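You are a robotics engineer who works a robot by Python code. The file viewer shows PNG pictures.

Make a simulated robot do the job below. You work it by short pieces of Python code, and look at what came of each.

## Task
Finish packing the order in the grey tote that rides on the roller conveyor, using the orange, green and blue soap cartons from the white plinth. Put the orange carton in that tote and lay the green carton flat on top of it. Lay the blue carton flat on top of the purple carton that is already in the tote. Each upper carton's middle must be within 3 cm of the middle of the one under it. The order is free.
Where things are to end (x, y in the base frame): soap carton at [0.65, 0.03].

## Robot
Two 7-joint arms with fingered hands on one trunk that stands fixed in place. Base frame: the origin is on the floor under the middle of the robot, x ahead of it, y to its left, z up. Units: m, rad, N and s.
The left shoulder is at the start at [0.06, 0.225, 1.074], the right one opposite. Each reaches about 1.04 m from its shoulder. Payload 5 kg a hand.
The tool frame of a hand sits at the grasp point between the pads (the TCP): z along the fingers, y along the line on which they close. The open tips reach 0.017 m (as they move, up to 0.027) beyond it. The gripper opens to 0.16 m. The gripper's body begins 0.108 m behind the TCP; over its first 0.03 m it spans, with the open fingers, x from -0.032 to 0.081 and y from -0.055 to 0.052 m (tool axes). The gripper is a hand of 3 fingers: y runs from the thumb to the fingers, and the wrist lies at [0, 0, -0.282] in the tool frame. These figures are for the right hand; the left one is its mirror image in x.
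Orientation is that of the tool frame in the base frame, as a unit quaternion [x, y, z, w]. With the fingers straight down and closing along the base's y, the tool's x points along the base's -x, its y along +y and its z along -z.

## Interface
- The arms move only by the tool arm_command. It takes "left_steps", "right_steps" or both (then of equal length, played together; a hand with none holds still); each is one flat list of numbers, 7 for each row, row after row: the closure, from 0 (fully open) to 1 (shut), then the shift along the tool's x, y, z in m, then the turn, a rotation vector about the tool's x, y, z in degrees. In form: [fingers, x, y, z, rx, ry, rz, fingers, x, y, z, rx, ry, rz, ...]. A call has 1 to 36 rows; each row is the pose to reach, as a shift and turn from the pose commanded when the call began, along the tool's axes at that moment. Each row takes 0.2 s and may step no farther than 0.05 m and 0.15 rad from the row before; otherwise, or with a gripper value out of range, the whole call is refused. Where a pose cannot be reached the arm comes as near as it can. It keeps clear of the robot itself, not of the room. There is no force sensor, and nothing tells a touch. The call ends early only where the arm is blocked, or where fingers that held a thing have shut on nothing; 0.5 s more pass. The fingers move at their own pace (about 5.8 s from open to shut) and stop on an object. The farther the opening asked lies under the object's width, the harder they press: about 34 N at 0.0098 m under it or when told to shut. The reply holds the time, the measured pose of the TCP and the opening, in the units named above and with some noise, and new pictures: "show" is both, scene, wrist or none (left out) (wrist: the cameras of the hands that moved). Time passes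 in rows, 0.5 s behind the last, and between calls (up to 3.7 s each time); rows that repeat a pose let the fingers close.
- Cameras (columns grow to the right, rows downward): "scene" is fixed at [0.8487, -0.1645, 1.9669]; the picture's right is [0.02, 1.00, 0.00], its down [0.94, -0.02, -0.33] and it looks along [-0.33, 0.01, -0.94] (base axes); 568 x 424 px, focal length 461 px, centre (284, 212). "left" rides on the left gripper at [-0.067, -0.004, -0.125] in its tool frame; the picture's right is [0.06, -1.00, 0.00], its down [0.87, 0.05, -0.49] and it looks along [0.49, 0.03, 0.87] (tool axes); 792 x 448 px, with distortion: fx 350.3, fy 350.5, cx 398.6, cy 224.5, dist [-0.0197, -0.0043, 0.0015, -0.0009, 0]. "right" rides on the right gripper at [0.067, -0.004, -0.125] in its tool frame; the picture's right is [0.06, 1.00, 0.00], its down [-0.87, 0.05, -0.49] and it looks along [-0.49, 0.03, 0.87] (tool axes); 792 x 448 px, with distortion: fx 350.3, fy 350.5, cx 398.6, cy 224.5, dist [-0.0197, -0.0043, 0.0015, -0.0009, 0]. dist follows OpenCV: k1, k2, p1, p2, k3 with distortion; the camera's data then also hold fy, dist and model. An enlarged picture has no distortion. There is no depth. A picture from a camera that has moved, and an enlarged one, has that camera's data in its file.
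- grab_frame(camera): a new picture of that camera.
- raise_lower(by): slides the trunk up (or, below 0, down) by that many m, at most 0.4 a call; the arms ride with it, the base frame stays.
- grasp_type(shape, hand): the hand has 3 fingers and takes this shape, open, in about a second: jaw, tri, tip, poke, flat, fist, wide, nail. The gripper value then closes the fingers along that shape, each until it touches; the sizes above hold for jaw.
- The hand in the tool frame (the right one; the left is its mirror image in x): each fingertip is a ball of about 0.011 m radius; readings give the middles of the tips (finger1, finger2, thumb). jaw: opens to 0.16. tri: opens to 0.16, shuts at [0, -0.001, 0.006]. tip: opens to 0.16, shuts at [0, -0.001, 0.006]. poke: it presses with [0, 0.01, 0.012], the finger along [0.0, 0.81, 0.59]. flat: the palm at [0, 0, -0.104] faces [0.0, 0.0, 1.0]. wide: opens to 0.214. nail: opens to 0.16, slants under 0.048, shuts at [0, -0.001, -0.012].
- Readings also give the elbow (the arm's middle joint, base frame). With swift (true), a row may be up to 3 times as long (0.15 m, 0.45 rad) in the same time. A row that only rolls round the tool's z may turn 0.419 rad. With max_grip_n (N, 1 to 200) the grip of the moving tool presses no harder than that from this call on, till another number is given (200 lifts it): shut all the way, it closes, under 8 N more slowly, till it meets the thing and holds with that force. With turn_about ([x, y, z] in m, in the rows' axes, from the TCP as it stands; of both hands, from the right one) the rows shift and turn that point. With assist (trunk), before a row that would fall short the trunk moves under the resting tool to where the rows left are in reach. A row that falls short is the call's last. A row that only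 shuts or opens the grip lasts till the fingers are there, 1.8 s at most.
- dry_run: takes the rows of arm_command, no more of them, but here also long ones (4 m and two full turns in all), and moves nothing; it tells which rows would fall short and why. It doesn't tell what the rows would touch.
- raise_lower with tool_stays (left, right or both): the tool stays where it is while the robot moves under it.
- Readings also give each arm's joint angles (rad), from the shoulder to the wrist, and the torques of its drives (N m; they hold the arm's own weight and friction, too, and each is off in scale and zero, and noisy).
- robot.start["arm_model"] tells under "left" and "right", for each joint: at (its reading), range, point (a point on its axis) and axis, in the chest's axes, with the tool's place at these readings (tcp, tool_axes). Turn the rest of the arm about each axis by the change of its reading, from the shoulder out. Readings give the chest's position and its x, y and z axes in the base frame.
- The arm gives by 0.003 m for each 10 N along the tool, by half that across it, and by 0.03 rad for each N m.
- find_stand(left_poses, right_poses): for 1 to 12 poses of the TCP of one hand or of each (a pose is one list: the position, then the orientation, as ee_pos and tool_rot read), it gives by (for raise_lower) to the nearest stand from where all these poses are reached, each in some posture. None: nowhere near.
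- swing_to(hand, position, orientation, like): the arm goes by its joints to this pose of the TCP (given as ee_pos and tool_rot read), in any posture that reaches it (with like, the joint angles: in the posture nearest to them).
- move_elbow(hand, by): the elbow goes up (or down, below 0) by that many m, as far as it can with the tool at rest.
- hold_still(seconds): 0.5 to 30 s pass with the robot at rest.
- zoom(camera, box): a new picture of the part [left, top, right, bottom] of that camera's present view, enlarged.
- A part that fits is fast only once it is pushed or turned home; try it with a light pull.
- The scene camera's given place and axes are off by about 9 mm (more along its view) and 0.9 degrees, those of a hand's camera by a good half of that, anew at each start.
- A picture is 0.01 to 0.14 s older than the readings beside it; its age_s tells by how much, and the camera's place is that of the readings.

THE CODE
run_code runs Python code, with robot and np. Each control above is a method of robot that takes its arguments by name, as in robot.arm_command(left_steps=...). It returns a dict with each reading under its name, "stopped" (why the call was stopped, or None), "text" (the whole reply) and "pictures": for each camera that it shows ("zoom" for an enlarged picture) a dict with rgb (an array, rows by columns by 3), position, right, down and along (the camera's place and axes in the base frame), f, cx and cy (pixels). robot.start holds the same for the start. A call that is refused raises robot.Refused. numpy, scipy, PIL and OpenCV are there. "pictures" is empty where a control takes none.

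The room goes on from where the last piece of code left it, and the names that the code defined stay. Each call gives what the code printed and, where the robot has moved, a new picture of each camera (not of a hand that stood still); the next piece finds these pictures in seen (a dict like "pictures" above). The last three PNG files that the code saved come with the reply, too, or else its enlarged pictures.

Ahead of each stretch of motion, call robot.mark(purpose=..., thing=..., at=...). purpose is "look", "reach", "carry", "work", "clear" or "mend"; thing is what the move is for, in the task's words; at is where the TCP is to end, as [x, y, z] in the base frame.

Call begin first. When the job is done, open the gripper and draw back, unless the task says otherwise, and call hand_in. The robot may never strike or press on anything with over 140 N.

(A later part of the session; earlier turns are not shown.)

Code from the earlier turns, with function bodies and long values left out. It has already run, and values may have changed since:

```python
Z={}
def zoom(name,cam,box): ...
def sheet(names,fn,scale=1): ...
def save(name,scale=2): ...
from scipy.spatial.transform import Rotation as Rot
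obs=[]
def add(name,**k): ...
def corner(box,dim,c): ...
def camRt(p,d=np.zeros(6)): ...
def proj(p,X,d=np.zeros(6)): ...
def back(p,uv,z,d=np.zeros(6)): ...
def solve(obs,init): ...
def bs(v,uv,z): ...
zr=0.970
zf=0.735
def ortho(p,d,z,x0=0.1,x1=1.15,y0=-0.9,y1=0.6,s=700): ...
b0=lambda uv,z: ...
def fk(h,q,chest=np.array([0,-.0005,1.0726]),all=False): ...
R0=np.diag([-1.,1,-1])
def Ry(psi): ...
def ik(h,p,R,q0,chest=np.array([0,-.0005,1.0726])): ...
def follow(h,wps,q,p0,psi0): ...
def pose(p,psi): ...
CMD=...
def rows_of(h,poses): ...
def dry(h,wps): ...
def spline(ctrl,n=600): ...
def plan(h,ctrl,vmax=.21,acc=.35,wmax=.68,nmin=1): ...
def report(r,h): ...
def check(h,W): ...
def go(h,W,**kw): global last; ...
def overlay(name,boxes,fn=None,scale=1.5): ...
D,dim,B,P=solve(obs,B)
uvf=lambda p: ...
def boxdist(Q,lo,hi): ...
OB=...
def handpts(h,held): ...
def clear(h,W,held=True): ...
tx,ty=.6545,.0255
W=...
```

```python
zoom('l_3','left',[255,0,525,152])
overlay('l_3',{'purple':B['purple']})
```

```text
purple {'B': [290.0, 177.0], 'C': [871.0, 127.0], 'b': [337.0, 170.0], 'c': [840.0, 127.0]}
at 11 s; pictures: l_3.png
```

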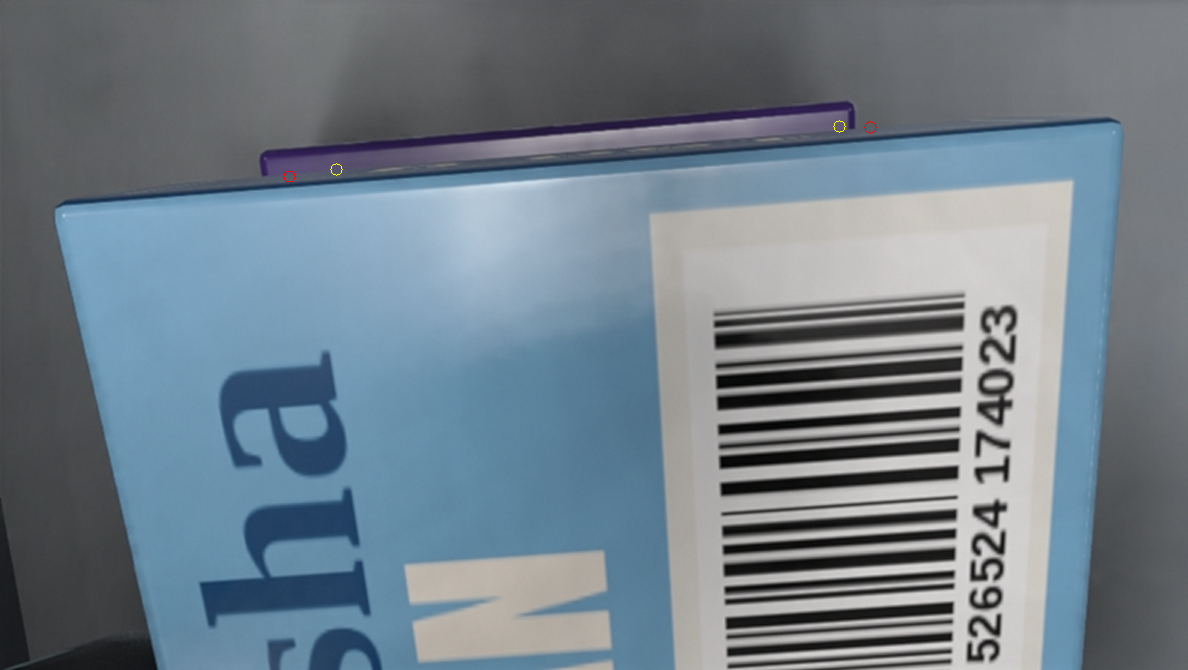

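```python
from scipy.optimize import brentq
def edge(v,a,b,w):
    f=lambda z: np.linalg.norm(back(Z[v],np.array(a)/1.5,z,D[v[0]])-back(Z[v],np.array(b)/1.5,z,D[v[0]]))-w
    z=brentq(f,.5,Z[v]['position'][2]-.02);A=back(Z[v],np.array(a)/1.5,z,D[v[0]]);Bb=back(Z[v],np.array(b)/1.5,z,D[v[0]])
    return ((A+Bb)/2).round(4),np.degrees(np.arctan2(*(Bb-A)[[1,0]])).round(1)
for w in (.0741,.0725):
    print(edge('l_3',(261,152),(854,101),w),edge('l_3',(54,207),(1123,120),w))
add('purple.B',l_3=(261,152));add('purple.C',l_3=(854,101))
D,dim,B,P=solve(obs,B)
print(edge('l_3',(261,152),(854,101),dim[1]),edge('l_3',(54,207),(1123,120),dim[1]))
print(Z['l_3']['position'],Z['l_3']['f'])
```

```text
(array([0.6921, 0.0796, 0.7734]), np.float64(-39.6)) (array([0.6955, 0.0735, 0.8707]), np.float64(-39.7))
(array([0.6923, 0.0795, 0.7781]), np.float64(-39.6)) (array([0.6956, 0.0735, 0.8733]), np.float64(-39.7))
rms 0.6530795393946957 worst [(('blue.c', 'r_blue'), np.float64(3.4)), (('green.a', 'l_green'), np.float64(3.2)), (('green.a', 'l_green'), np.float64(3.0)), (('purple.a', 'l_purple'), np.float64(-1.8))]
s [ 5.4 -2.9  1.5] [-1.06 -0.13 -0.96]
r [-5.4  3.5  7.2] [ 0.   -0.2  -0.57]
l [-1.   4.   2.6] [-0.11 -0.32  0.18]
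dim [0.1244 0.0741 0.0343]
blue [ 0.5739 -0.2852  0.8646] 135.5 [0.0008 0.0005 0.0042 0.0037]
green [ 0.4625 -0.4884  0.866 ] 45.4 [0.0013 0.0008 0.0042 0.004 ]
orange [ 0.5889 -0.5531  0.865 ] 84.9 [0.0016 0.0009 0.0043 0.0044]
purple [0.6495 0.0309 0.7385] 50.9 [0.0006 0.0007 0.0046 0.004 ]
blue2 [ 0.5731 -0.2859  0.8644] 135.4 [0.0009 0.0006 0.0042 0.0055]
(array([0.6888, 0.0792, 0.7735]), np.float64(-39.1)) (array([0.6922, 0.0728, 0.8708]), np.float64(-39.3))
[0.7011 0.0742 0.9897] 1007.6
at 11 s; pictures: none, as the robot has not moved
```

```python
tx,ty=.654,.029
W=plan('left',[[tx,ty,.84,50.3,1],[tx,ty,.8015,50.3,1]],vmax=.09,acc=.16)
clear('left',W)
robot.mark(purpose='carry',thing='blue soap carton',at=[tx,ty,.8015])
r=go('left',W)
zoom('l_4','left',[255,0,525,152]);save('l_4',1.5)
zoom('s_p2','scene',[308,247,403,318]);save('s_p2')
```

```text
{'near': (0.04, 5.1), 'left': (0.013, 7.0), 'right': (0.15, 4.5), 'pil': (0.03, 3.7)}
t 12.9 stopped None pos [0.653, 0.0291, 0.8035] cmd [0.654  0.029  0.8015] roterr [0.06 0.15 0.27]
_width 0.0683
_fingertips [[-0.0155, 0.0433, 0.0062], [0.0148, 0.0445, 0.006], [-0.0002, -0.0471, 0.0054]]
_joint angles [-0.442, 1.021, -0.222, 1.414, -0.457, 0.983, 2.642]
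_joint torques [-12.45, -38.25, -0.29, -11.27, 0.27, -0.21, 0.01]
_elbow [0.393, 0.1489, 1.2899]
chest [0.0005, -0.0, 1.076]
at 13 s; pictures: scene, left, l_4.png, s_p2.png
```

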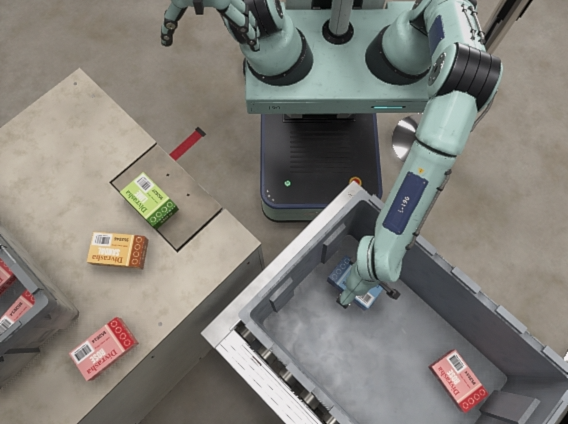

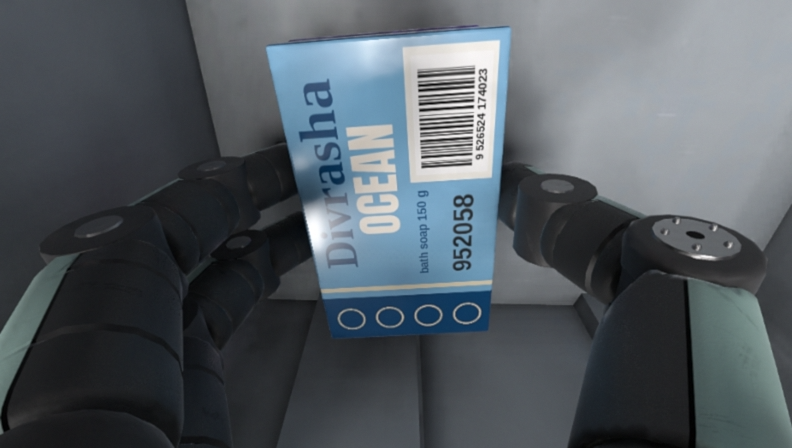

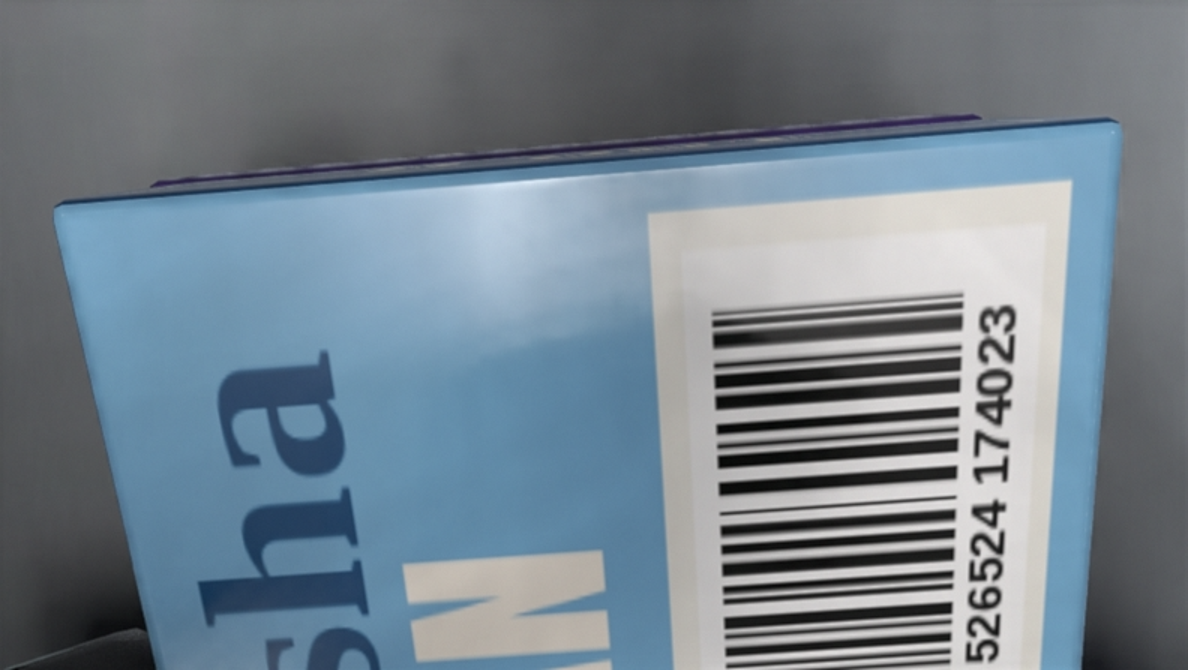

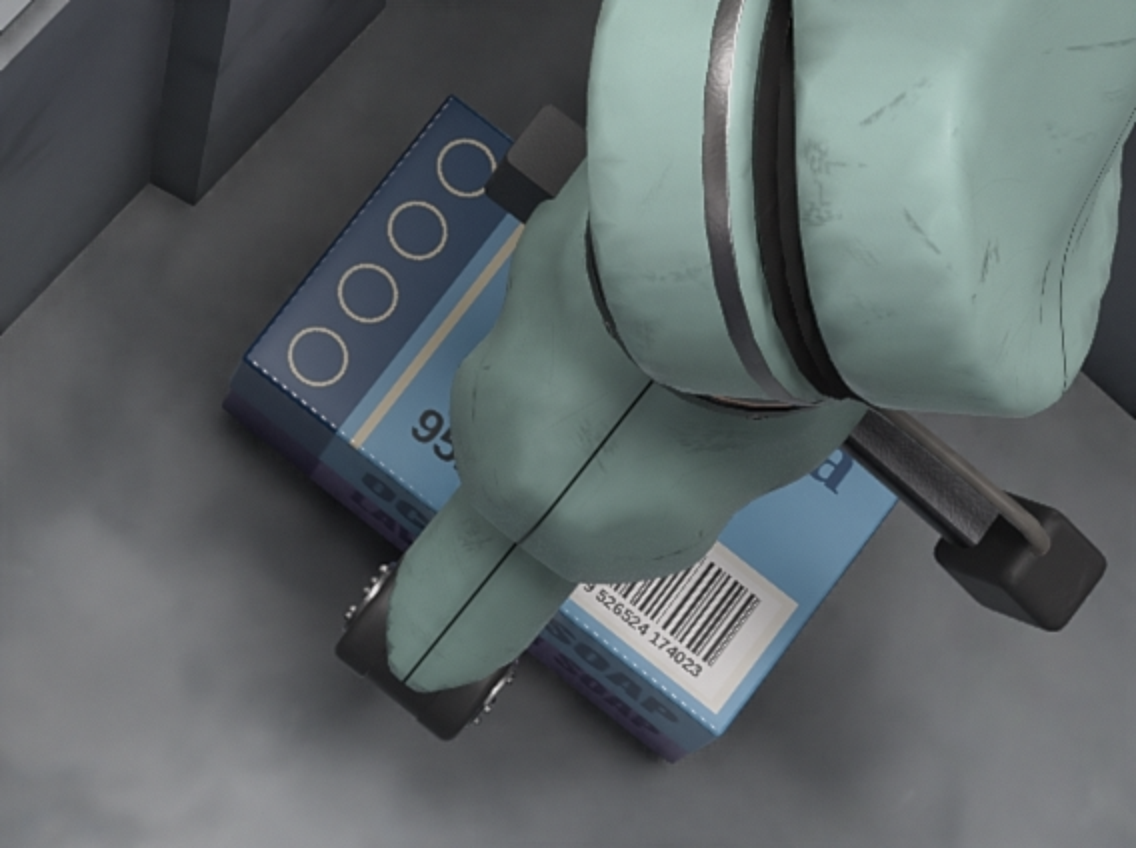

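```python
g=.45
CMD['left']['g']=g
W=plan('left',[[tx+.001,ty-.001,.88,50.3,g],[tx+.012,ty-.006,.98,50.3,g],[tx,ty+.01,1.07,50.3,g],[.56,.27,1.08,50.3,g]])
W=np.vstack([[tx,ty,.8015,50.3,g],W])
print(W.round(3));clear('left',W,False)
robot.mark(purpose='clear',thing='blue soap carton',at=[.56,.27,1.08])
r=go('left',W)
zoom('s_p3','scene',[308,247,403,318]);save('s_p3')
```

```text
[[ 0.654  0.029  0.802 50.3    0.45 ]
 [ 0.654  0.029  0.808 50.3    0.45 ]
 [ 0.655  0.029  0.829 50.3    0.45 ]
 [ 0.656  0.028  0.863 50.3    0.45 ]
 [ 0.658  0.027  0.904 50.3    0.45 ]
 [ 0.662  0.025  0.946 50.3    0.45 ]
 [ 0.663  0.026  0.987 50.3    0.45 ]
 [ 0.659  0.032  1.028 50.3    0.45 ]
 [ 0.646  0.062  1.051 50.3    0.45 ]
 [ 0.63   0.099  1.062 50.3    0.45 ]
 [ 0.615  0.137  1.069 50.3    0.45 ]
 [ 0.599  0.175  1.073 50.3    0.45 ]
 [ 0.583  0.213  1.077 50.3    0.45 ]
 [ 0.57   0.245  1.079 50.3    0.45 ]
 [ 0.563  0.264  1.08  50.3    0.45 ]
 [ 0.56   0.27   1.08  50.3    0.45 ]]
{'near': (0.073, 0.0), 'left': (0.013, 2.1), 'right': (0.149, 6.0), 'pil': (0.064, 2.4)}
t 17.6 stopped None pos [0.5584, 0.2706, 1.0789] cmd [0.56 0.27 1.08] roterr [-0.1  -0.05  0.11]
_width 0.0882
_fingertips [[-0.0148, 0.0536, 0.0055], [0.0149, 0.0532, 0.006], [-0.0002, -0.0564, 0.0052]]
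_joint angles [-0.41, 0.323, -0.387, 1.623, -0.667, 1.473, 2.147]
_joint torques [-9.47, -21.99, 0.36, -13.34, 0.06, -0.13, 0.0]
_elbow [0.2142, 0.3048, 1.4378]
chest [0.0006, -0.0, 1.0758]
at 18 s; pictures: scene, left, s_p3.png
```

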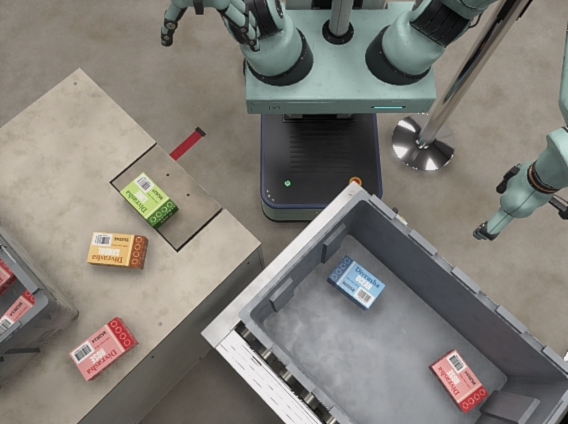

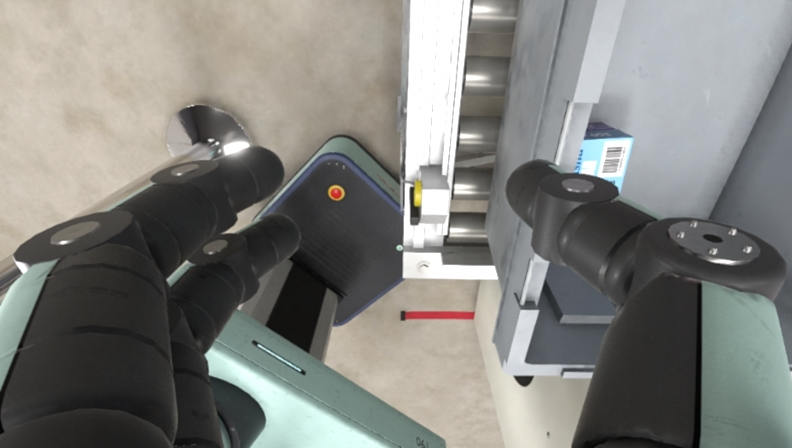

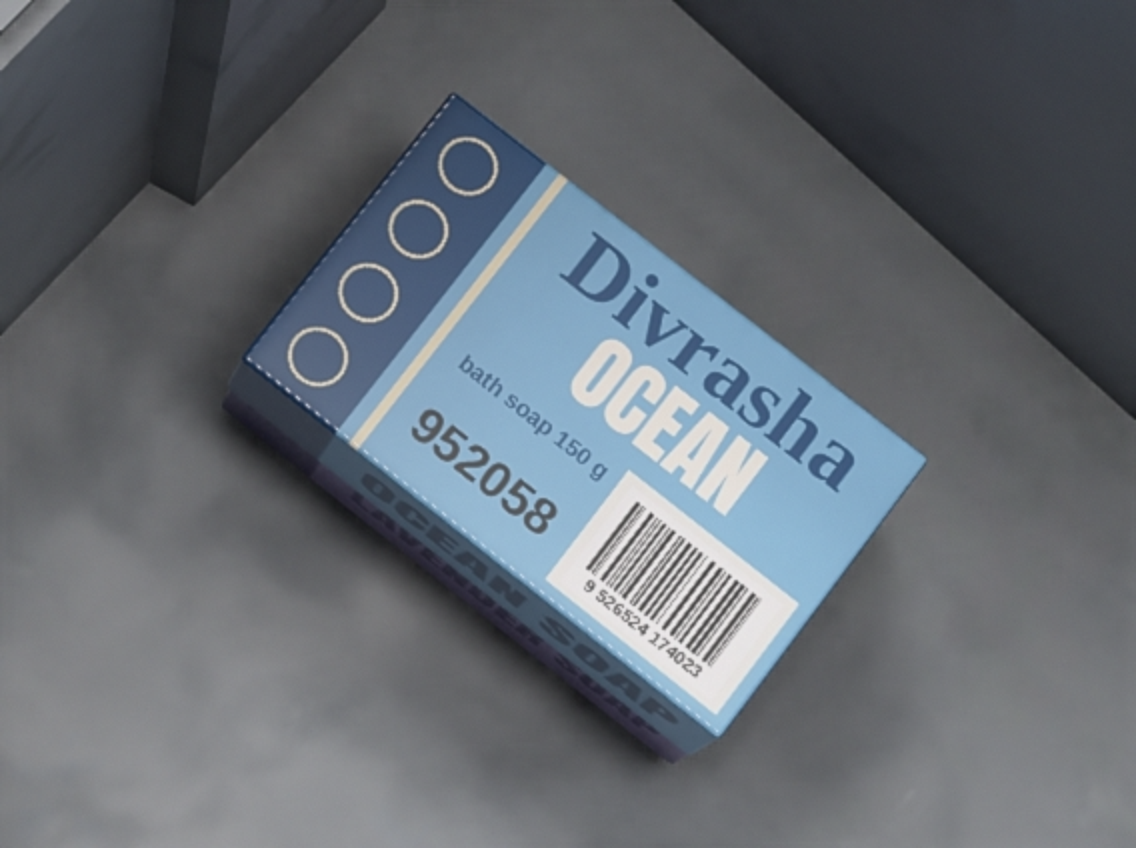

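```python
zoom('s_hand','scene',[455,150,568,250]);save('s_hand')
for z in (.9,.93,.96,.99,1.02):
    print(z,[((bs('s_p2',u,z)-np.array([0.653, 0.0291, 0.8035]))@Ry(50.3)).round(3) for u in [(548,104),(500,155),(1105,565),(1060,630)]])
print('thumb',[((bs('s_p2',(385,700),z)-np.array([0.653, 0.0291, 0.8035]))@Ry(50.3)).round(3) for z in (.85,.86,.87)])
zf=.7385;zr=.972
print('near rim',uvf(bs('s_tote2',(292,262),zr)),'right rim',uvf(bs('s_tote2',(850,848),zr)),uvf(bs('s_tote2',(290,300),zr)),'right fl',uvf(bs('s_tote2',(357,342),zf)),uvf(bs('s_tote2',(640,662),zf)))
print('pillar',[uvf(bs('s_tote2',u,0.92)) for u in [(403,216),(505,110)]],[uvf(bs('s_tote2',u,zf)) for u in [(424,273),(512,180)]])
print('blue',[uvf(bs('s_p3',u,zf+.0686)) for u in [(453,92),(928,459),(720,738),(243,359)]],np.mean([bs('s_p3',u,zf+.0686) for u in [(453,92),(928,459),(720,738),(243,359)]],0))
print(last['right_ee_pos'],CMD['right']['p'],P['k2'],P['pt'])
xy=lambda u,v:[(u+v)*np.sqrt(.5),(u-v)*np.sqrt(.5)]
dry('right',[([.588,-.554,.98],-95),([.588,-.554,.893],-95),([.66,-.25,1.06],-70),(xy(.45,.587)+[1.05],-45),(xy(.5,.587)+[.98],-45),(xy(.508,.587)+[.93],-45),(xy(.508,.587)+[.768],-45)])
```

```text
0.9 [array([ 0.044,  0.023, -0.097]), array([ 0.045,  0.009, -0.097]), array([-0.093,  0.02 , -0.097]), array([-0.093,  0.003, -0.097])]
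0.93 [array([ 0.044,  0.015, -0.127]), array([ 0.045,  0.001, -0.127]), array([-0.09 ,  0.011, -0.127]), array([-0.09 , -0.004, -0.127])]
0.96 [array([ 0.043,  0.007, -0.156]), array([ 0.044, -0.007, -0.156]), array([-0.086,  0.003, -0.156]), array([-0.086, -0.012, -0.156])]
0.99 [array([ 0.042, -0.001, -0.186]), array([ 0.043, -0.014, -0.186]), array([-0.083, -0.005, -0.186]), array([-0.083, -0.019, -0.186])]
1.02 [array([ 0.041, -0.01 , -0.216]), array([ 0.043, -0.022, -0.216]), array([-0.08 , -0.013, -0.216]), array([-0.081, -0.027, -0.216])]
thumb [array([-0.002, -0.081, -0.046]), array([-0.002, -0.083, -0.056]), array([-0.002, -0.084, -0.066])]
near rim [0.36557421 0.68235804] right rim [0.67528698 0.68518647] [0.3754737  0.69367175] right fl [0.38890873 0.68023672] [0.59255548 0.688722  ]
pillar [array([0.37900923, 0.63356768]), array([0.37830213, 0.56922096])] [array([0.38820162, 0.63286057]), array([0.38678741, 0.56780675])]
blue [array([0.41507168, 0.40941483]), array([0.53952247, 0.3966869 ]), array([0.54730065, 0.47093312]), array([0.42284986, 0.48366104])] [0.6515 0.029  0.807 ]
[0.2072, -0.3049, 1.1677] [ 0.2071 -0.3049  1.1678] [0.49422209 0.03789603 0.98388514] [ 0.58640912 -0.05359127  0.91904437]
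every row is in reach
right fingertips at the last pose, as now bent (base frame): [[0.827, 0.02, 0.762], [0.848, -0.001, 0.762], [0.709, -0.12, 0.764]]
at 18 s; pictures: scene, s_hand.png
```

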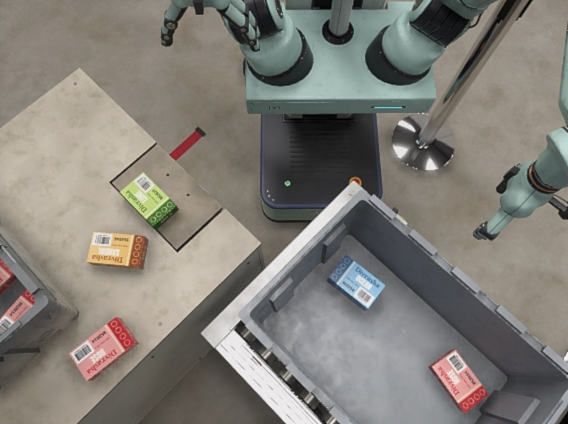

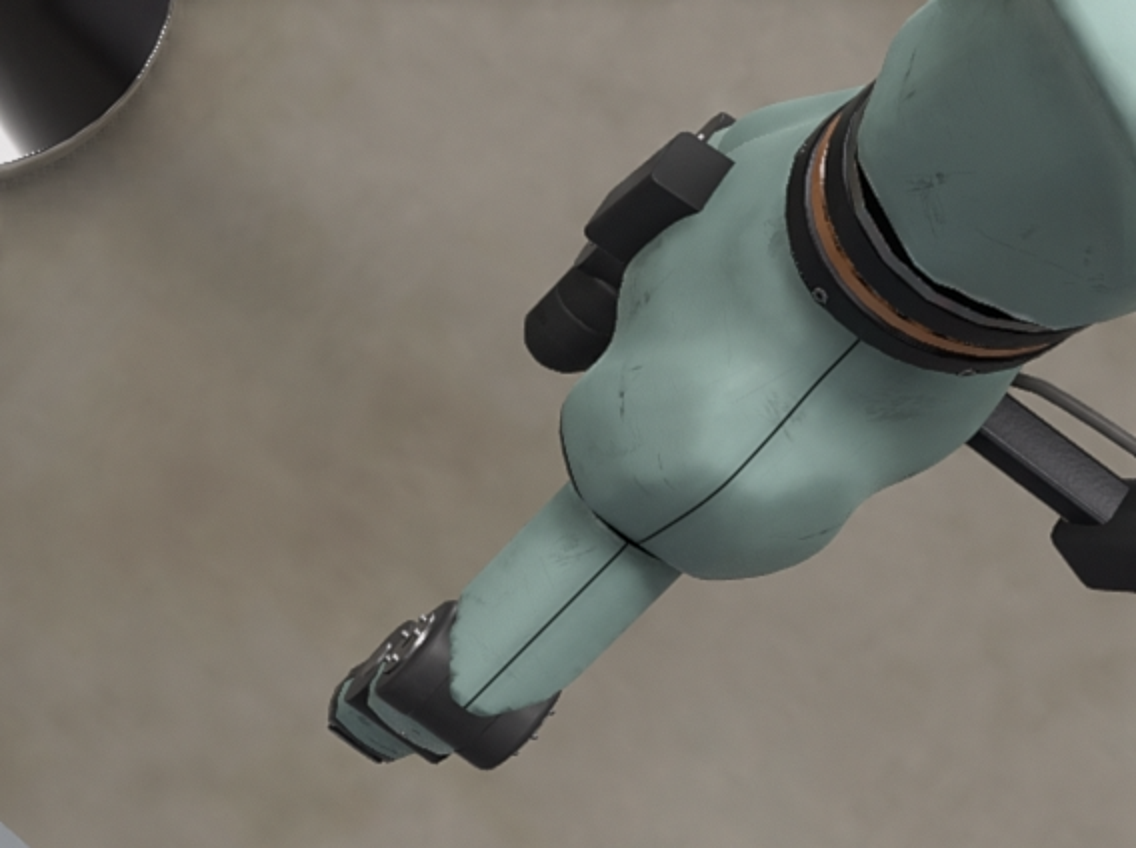

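```python
W=plan('right',[[.588,-.554,1.09,-95.2,.28],[.588,-.554,.96,-95.2,.28]])
robot.mark(purpose='reach',thing='orange soap carton',at=[.588,-.554,.893])
r=go('right',W)
Z['r_1']=robot.grab_frame(camera='right')['pictures']['right']
overlay('r_1',{k:B[k] for k in ('orange','green')})
for n in ('pc','h1'): print(n,proj(Z['r_1'],P[n],D['r'])*1.5)
```

```text
t 21.5 stopped None pos [0.5889, -0.5526, 0.9619] cmd [ 0.588 -0.554  0.96 ] roterr [0.18 0.32 0.33]
_width 0.1147
_fingertips [[0.015, 0.0683, 0.0073], [-0.0152, 0.0678, 0.0069], [-0.0001, -0.0696, 0.0048]]
_joint angles [0.298, 0.531, -0.229, 1.319, -0.592, 1.354, -0.712]
_joint torques [-7.56, -23.56, 1.03, -9.87, 0.11, 0.01, -0.02]
_elbow [0.281, -0.41, 1.3551]
chest [0.0007, -0.0, 1.0758]
orange {'A': [516.0, 372.0], 'B': [515.0, 25.0], 'C': [759.0, 46.0], 'D': [694.0, 384.0], 'a': [526.0, 332.0], 'b': [529.0, 28.0], 'c': [734.0, 46.0], 'd': [683.0, 343.0]}
green {'A': [24.0, 111.0], 'D': [229.0, 255.0], 'a': [106.0, 99.0], 'd': [278.0, 227.0]}
pc [227.05516203 319.61664725]
h1 [ 27.65424697 -61.65031951]
at 21 s; pictures: scene, right, r_1.png
```

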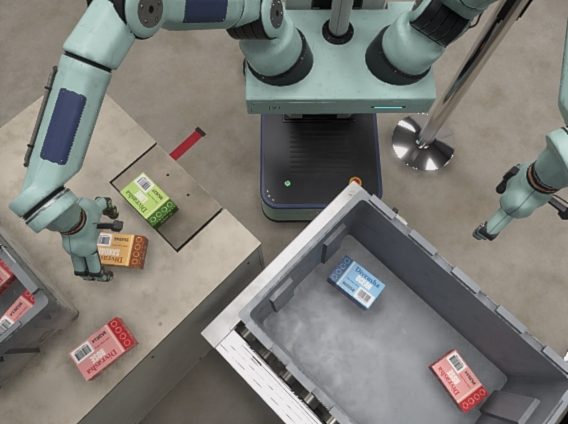

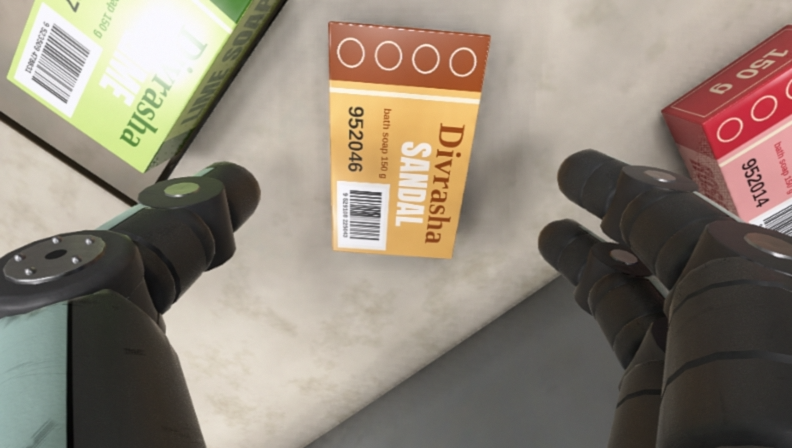

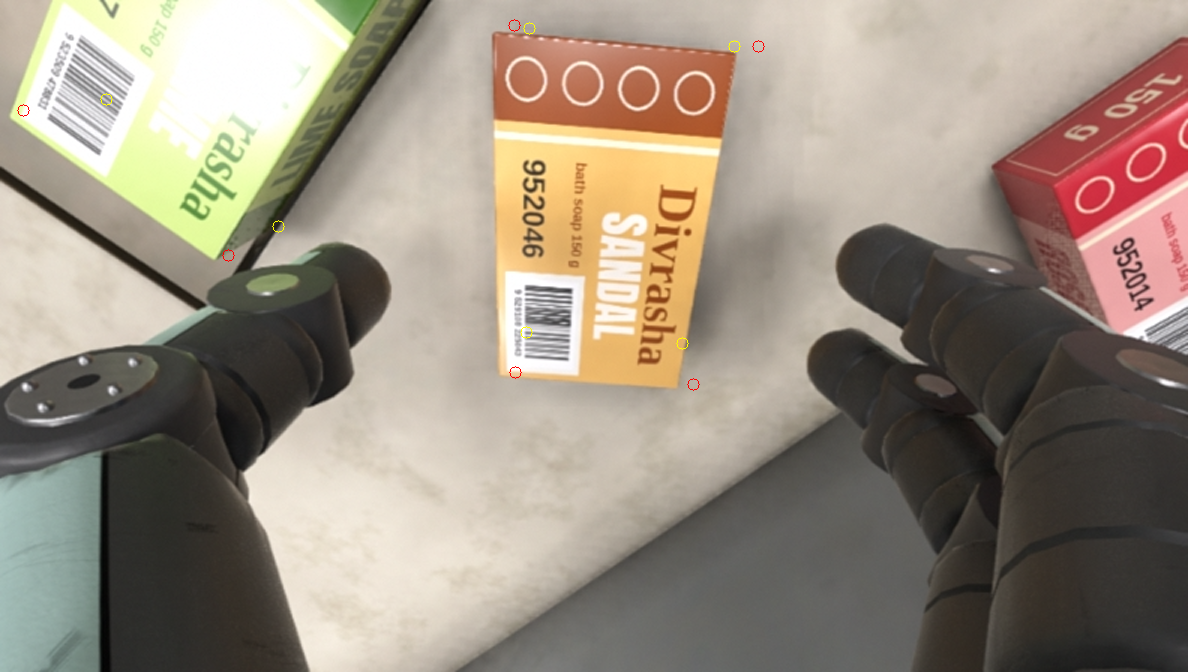

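```python
add('orange.A',r_1=(500,375));add('orange.B',r_1=(492,32));add('orange.C',r_1=(736,52));add('orange.D',r_1=(678,387))
add('green.A',r_1=(10,116));add('green.D',r_1=(216,259))
D,dim,B,P=solve(obs,B)
Rr=Rot.from_quat(last['right_tool_rot']).as_matrix();pr=np.array(last['right_ee_pos'])
print(proj(Z['r_1'],np.array(last['right_fingertips'])@Rr.T+pr,D['r'])*1.5)
print([((corner(B['green'],dim,c)-np.r_[B['orange'][:2],.893])@Rr).round(3) for c in 'ABCD'])
```

```text
rms 0.6820789002457185 worst [(('green.a', 'l_green'), np.float64(3.7)), (('blue.c', 'r_blue'), np.float64(3.4)), (('green.a', 'l_green'), np.float64(3.4)), (('green.B', 'l_green'), np.float64(-1.8))]
s [ 1.7 -6.4  2.7] [-1.21  0.05 -0.6 ]
r [-1.8  2.9  6.7] [ 0.06 -0.49 -0.15]
l [1.5 5.  2.8] [-0.02 -0.66  0.44]
dim [0.1242 0.0741 0.0342]
blue [ 0.5723 -0.2859  0.8649] 135.1 [0.0004 0.0004 0.0043 0.0024]
green [ 0.4596 -0.488   0.8658] 45.0 [0.0004 0.0003 0.0042 0.0022]
orange [ 0.5853 -0.5537  0.8649] 84.5 [0.0006 0.0005 0.0043 0.0027]
purple [0.6502 0.0296 0.7388] 50.6 [0.0005 0.0004 0.0046 0.0029]
blue2 [ 0.5715 -0.2864  0.8646] 135.0 [0.0005 0.0005 0.0043 0.0047]
[[882.65728336 263.09434706]
 [847.49004888 363.33713297]
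 [344.9652701  290.20911038]]
[array([ 0.031, -0.199, -0.006]), array([ 0.126, -0.119, -0.006]), array([ 0.078, -0.062, -0.007]), array([-0.017, -0.143, -0.006])]
at 21 s; pictures: none, as the robot has not moved
```

```python
ox,oy=.5853,-.5548
W=plan('right',[[ox,oy,.93,-95.7,.33],[ox,oy,.892,-95.7,.38]],vmax=.12,acc=.25)
w=W[-1].copy();w[4]=1.0
robot.mark(purpose='reach',thing='orange soap carton',at=[ox,oy,.892])
r=go('right',np.vstack([W,w]),max_grip_n=18)
Z['r_2']=robot.grab_frame(camera='right')['pictures']['right']
overlay('r_2',{k:B[k] for k in ('orange','green')})
```

```text
t 24.8 stopped None pos [0.5838, -0.5522, 0.8911] cmd [ 0.5853 -0.5548  0.892 ] roterr [0.25 0.07 0.35]
_width 0.0683
_fingertips [[0.0148, 0.0442, 0.0054], [-0.0158, 0.0439, 0.0055], [-0.0002, -0.0474, 0.0046]]
_joint angles [0.342, 0.592, -0.223, 1.405, -0.531, 1.164, -0.639]
_joint torques [-7.67, -24.55, 0.85, -9.42, 0.08, 0.09, -0.01]
_elbow [0.2975, -0.4189, 1.3351]
chest [0.0007, -0.0, 1.0757]
orange {'A': [474.0, 504.0], 'B': [440.0, 19.0], 'C': [836.0, 49.0], 'D': [721.0, 516.0], 'a': [495.0, 430.0], 'b': [479.0, 25.0], 'c': [782.0, 48.0], 'd': [702.0, 441.0]}
green {'D': [56.0, 359.0], 'd': [153.0, 302.0]}
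at 25 s; pictures: scene, right, r_2.png
```

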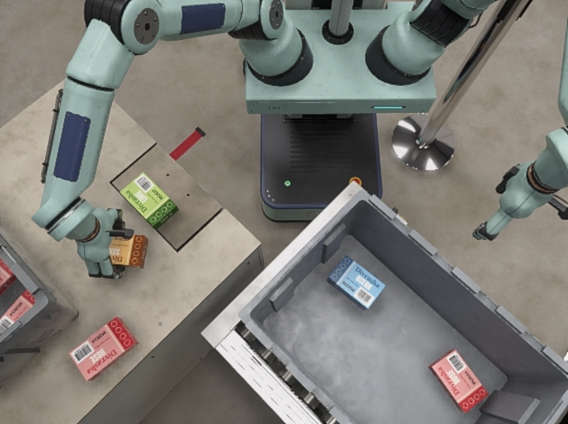

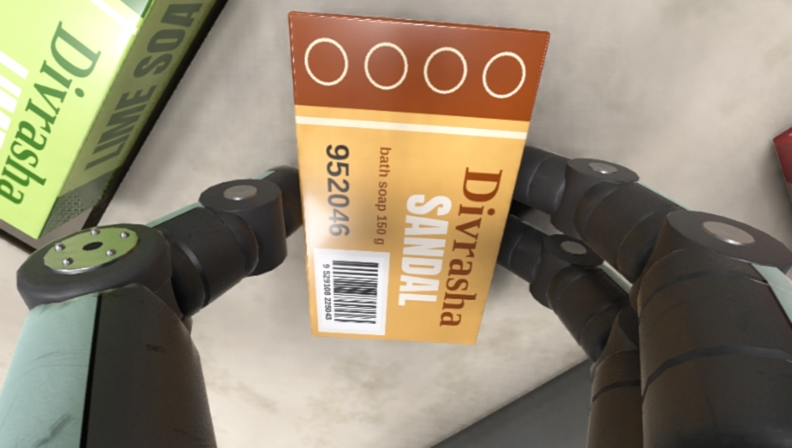

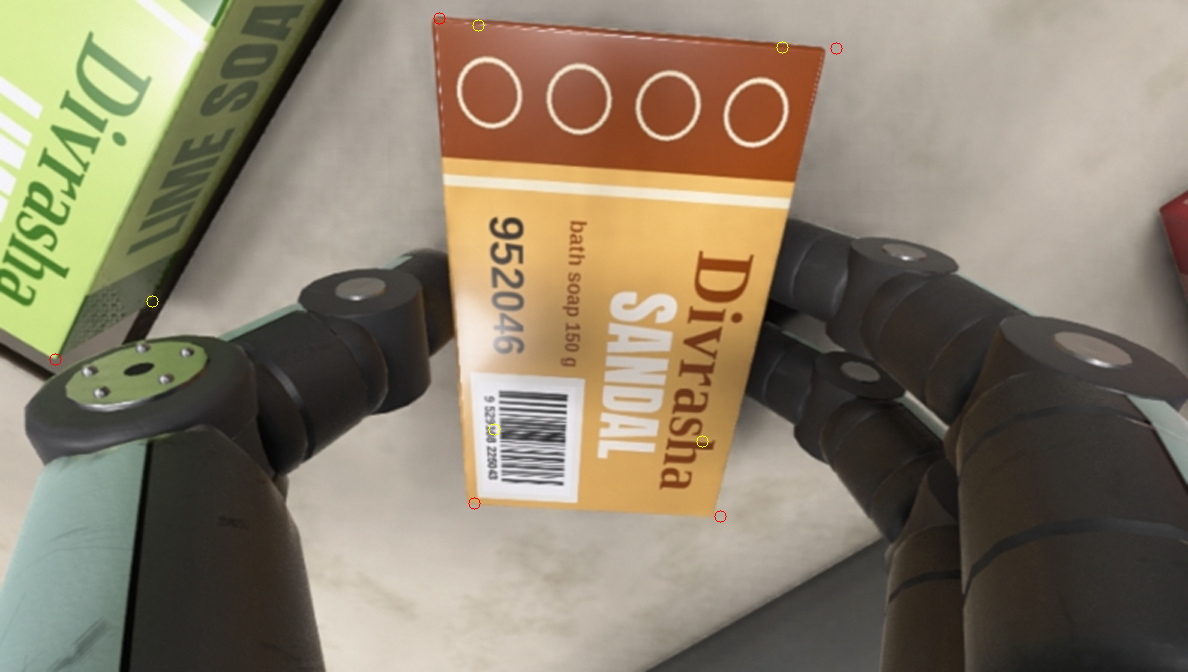

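```python
OB['blue']=[([.415,.395,.7],[.548,.484,.808])]
OB['right']=[([.335,.688,.7],[.95,.725,.985]),([.335,.684,.7],[.95,.725,.88]),([.335,.68,.7],[.95,.725,.79])]
OB['pil']=[([.36,.385,.7],[.384,.455,.92]),([.36,.567,.7],[.384,.635,.92]),([.36,.385,.7],[.388,.455,.8]),([.36,.567,.7],[.388,.635,.8])]
px,py=xy(.508,.583)
W=plan('right',[[ox,oy,.98,-95,1],[.64,-.38,1.065,-77,1],xy(.47,.59)+[1.065,-47,1],[px,py,.96,-45,1],[px,py,.83,-45,1]])
print(W.round(3));clear('right',W);check('right',W)
print(np.linalg.norm(W[:,:3]+[0,0,.282]-np.array([.0607,-.2247,1.0758]),axis=1).round(3))
```

```text
[[  0.585  -0.555   0.898 -95.637   1.   ]
 [  0.586  -0.553   0.918 -95.296   1.   ]
 [  0.589  -0.544   0.948 -94.172   1.   ]
 [  0.595  -0.523   0.982 -91.815   1.   ]
 [  0.605  -0.493   1.008 -88.692   1.   ]
 [  0.615  -0.459   1.026 -85.17    1.   ]
 [  0.627  -0.423   1.04  -81.473   1.   ]
 [  0.639  -0.386   1.05  -77.688   1.   ]
 [  0.652  -0.349   1.057 -73.86    1.   ]
 [  0.666  -0.311   1.062 -70.014   1.   ]
 [  0.68   -0.273   1.064 -66.164   1.   ]
 [  0.694  -0.236   1.065 -62.318   1.   ]
 [  0.708  -0.198   1.064 -58.49    1.   ]
 [  0.722  -0.16    1.061 -54.712   1.   ]
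 [  0.736  -0.123   1.054 -51.049   1.   ]
 [  0.751  -0.089   1.038 -47.736   1.   ]
 [  0.762  -0.067   1.007 -45.908   1.   ]
 [  0.767  -0.06    0.968 -45.438   1.   ]
 [  0.769  -0.056   0.928 -45.188   1.   ]
 [  0.771  -0.054   0.888 -45.058   1.   ]
 [  0.771  -0.053   0.856 -45.01    1.   ]
 [  0.771  -0.053   0.836 -45.001   1.   ]
 [  0.771  -0.053   0.83  -45.      1.   ]]
{'near': (0.04, 18.8), 'left': (0.167, 23.0), 'right': (0.036, 16.6), 'pil': (0.027, 22.8), 'blue': (0.036, 23.0)}
23 every row is in reach
right fingertips at the last pose, as now bent (base frame): [[0.791, -0.01, 0.825], [0.813, -0.031, 0.825], [0.738, -0.085, 0.826]]
[0.629 0.632 0.636 0.64  0.643 0.645 0.649 0.653 0.66  0.667 0.677 0.689 0.702 0.716 0.731 0.744 0.749 0.746 0.741 0.736 0.734 0.732 0.732]
at 25 s; pictures: scene
```

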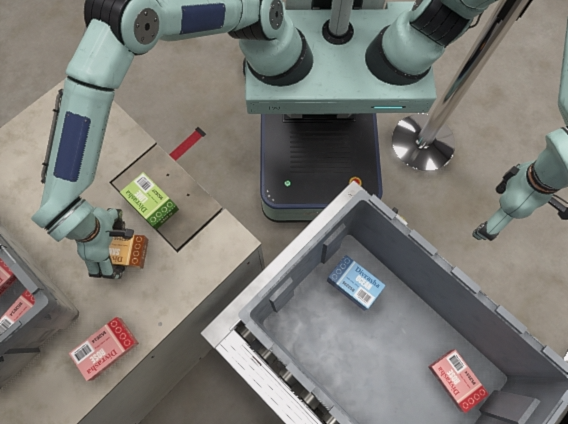

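```python
px,py=xy(.505,.583)
W=plan('right',[[ox,oy,.98,-95,1],[.64,-.38,1.065,-77,1],xy(.465,.59)+[1.065,-47,1],[px,py,.96,-45,1],[px,py,.825,-45,1]])
clear('right',W)
robot.mark(purpose='carry',thing='orange soap carton',at=[px,py,.766])
r=go('right',W)
Z['r_3']=robot.grab_frame(camera='right')['pictures']['right']
B3=np.array([.6515,.029,.773,np.radians(50.6)])
overlay('r_3',{'blue':B3,'purple':B['purple']})
```

```text
{'near': (0.037, 18.8), 'left': (0.167, 19.9), 'right': (0.035, 22.7), 'pil': (0.023, 20.6), 'blue': (0.037, 23.0)}
t 26.3 stopped stopped in row 6 (right hand): the held thing left the tool; the commanded pose is now the measured one pos [0.6134, -0.4714, 1.0197] cmd [ 0.7693 -0.0552  0.825 ] roterr [ -0.09  -0.22 -41.76]
_width 0.0393
_fingertips [[0.015, 0.0281, 0.0052], [-0.0148, 0.0279, 0.0058], [0.0004, -0.03, 0.0035]]
_joint angles [0.143, 0.489, -0.201, 1.312, -0.681, 1.478, -0.731]
_joint torques [-6.56, -20.85, 0.75, -10.24, -0.08, 0.1, -0.08]
_elbow [0.2788, -0.3766, 1.3792]
chest [0.0, 0.0019, 1.0753]
time_s: 26.3
left_ee_pos: [0.5584, 0.2711, 1.0785]
left_tool_rot: [-0.426, 0.905, -0.001, 0.0]
left_width: 0.0882
left_shape: jaw
left_fingertips: [[-0.0148, 0.0536, 0.0055], [0.0149, 0.0532, 0.006], [-0.0002, -0.0564, 0.0052]]
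left_joint angles: [-0.412, 0.325, -0.387, 1.623, -0.668, 1.473, 2.147]
left_joint torques: [-8.58, -22.61, 0.67, -13.71, 0.3, -0.11, -0.07]
left_elbow: [0.2124, 0.3018, 1.4402]
right_ee_pos: [0.6134, -0.4714, 1.0197]
right_tool_rot: [0.687, 0.727, 0.0, 0.002]
right_width: 0.0393
right_shape: jaw
right_fingertips: [[0.015, 0.0281, 0.0052], [-0.0148, 0.0279, 0.0058], [0.0004, -0.03, 0.0035]]
right_joint angles: [0.143, 0.489, -0.201, 1.312, -0.681, 1.478, -0.731]
right_joint torques: [-6.56, -20.85, 0.75, -10.24, -0.08, 0.1, -0.08]
right_elbow: [0.2788, -0.3766, 1.3792]
right joints allow a turn about the tool's z of: [5.411, -2.443]
trunk travel left (down, up): [-0.463, 0.127]
chest position: [0.0, 0.0019, 1.0753]
chest axes: [[1.0, 0.0001, 0.0], [-0.0001, 1.0, -0.0006], [0.0, 0.0006, 1.0]]
stopped in row 6 (right hand): the held thing left the tool; the commanded pose is now the measured one
blue {'d': [590.0, 360.0]}
purple {'D': [586.0, 384.0]}
at 26 s; pictures: scene, right, r_3.png
```

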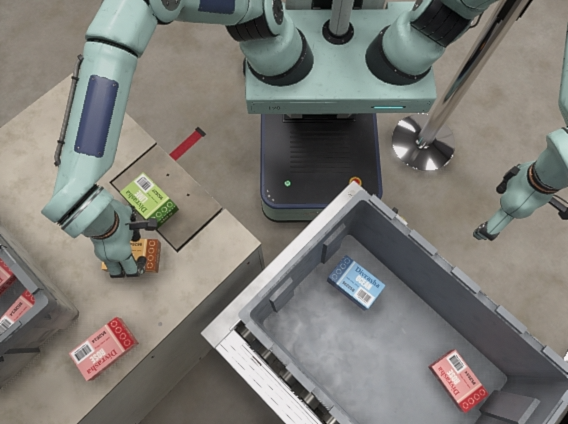

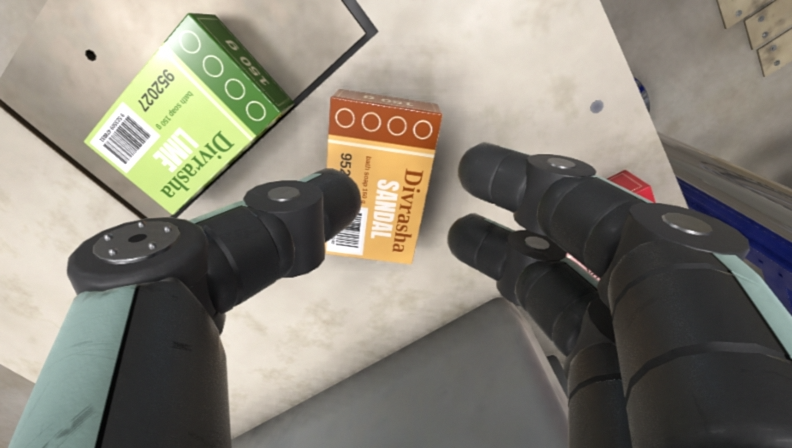

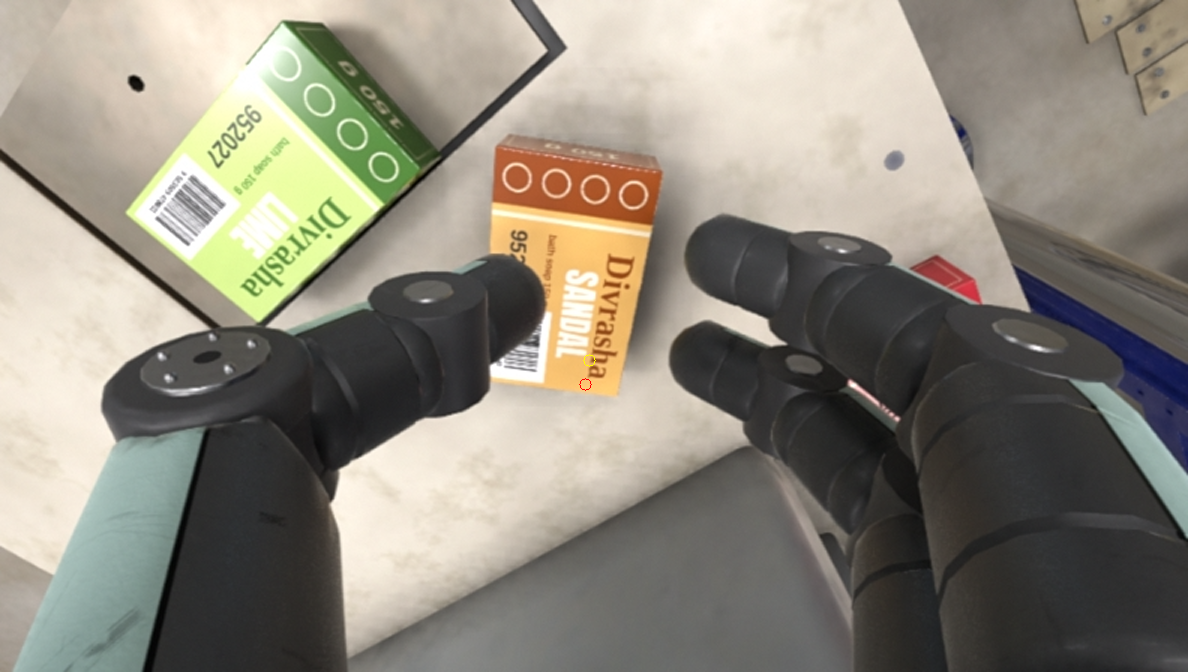

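```python
def resync(h,r,g):
    R=Rot.from_quat(r[h+'_tool_rot']).as_matrix()
    psi=Rot.from_matrix(R@R0.T).as_rotvec(degrees=True)[2]
    CMD[h].update(p=np.array(r[h+'_ee_pos']),R=R,psi=psi,g=g)
resync('right',last,.75);print(CMD['right'])
zoom('s_o2','scene',[80,165,200,290]);save('s_o2')
zoom('r_4','right',[220,80,560,272]);save('r_4',1.5)
Z['r_3']=robot.grab_frame(camera='right')['pictures']['right']
overlay('r_3',{k:B[k] for k in ('orange','green')})
```

```text
{'p': array([ 0.6134, -0.4714,  1.0197]), 'R': array([[-0.05652762,  0.9983968 ,  0.00290654],
       [ 0.9983968 ,  0.05653562, -0.00274662],
       [-0.00290654,  0.00274662, -0.999992  ]]), 'psi': np.float64(-86.7591107780828), 'g': 0.75}
orange {'A': [454.0, 421.0], 'B': [475.0, 213.0], 'C': [631.0, 245.0], 'D': [580.0, 442.0], 'a': [467.0, 387.0], 'b': [489.0, 194.0], 'c': [628.0, 223.0], 'd': [582.0, 407.0]}
green {'A': [123.0, 212.0], 'B': [280.0, 18.0], 'C': [419.0, 167.0], 'D': [257.0, 321.0], 'a': [174.0, 193.0], 'b': [321.0, 20.0], 'c': [440.0, 153.0], 'd': [290.0, 293.0]}
at 28 s; pictures: s_o2.png, r_4.png, r_3.png
```

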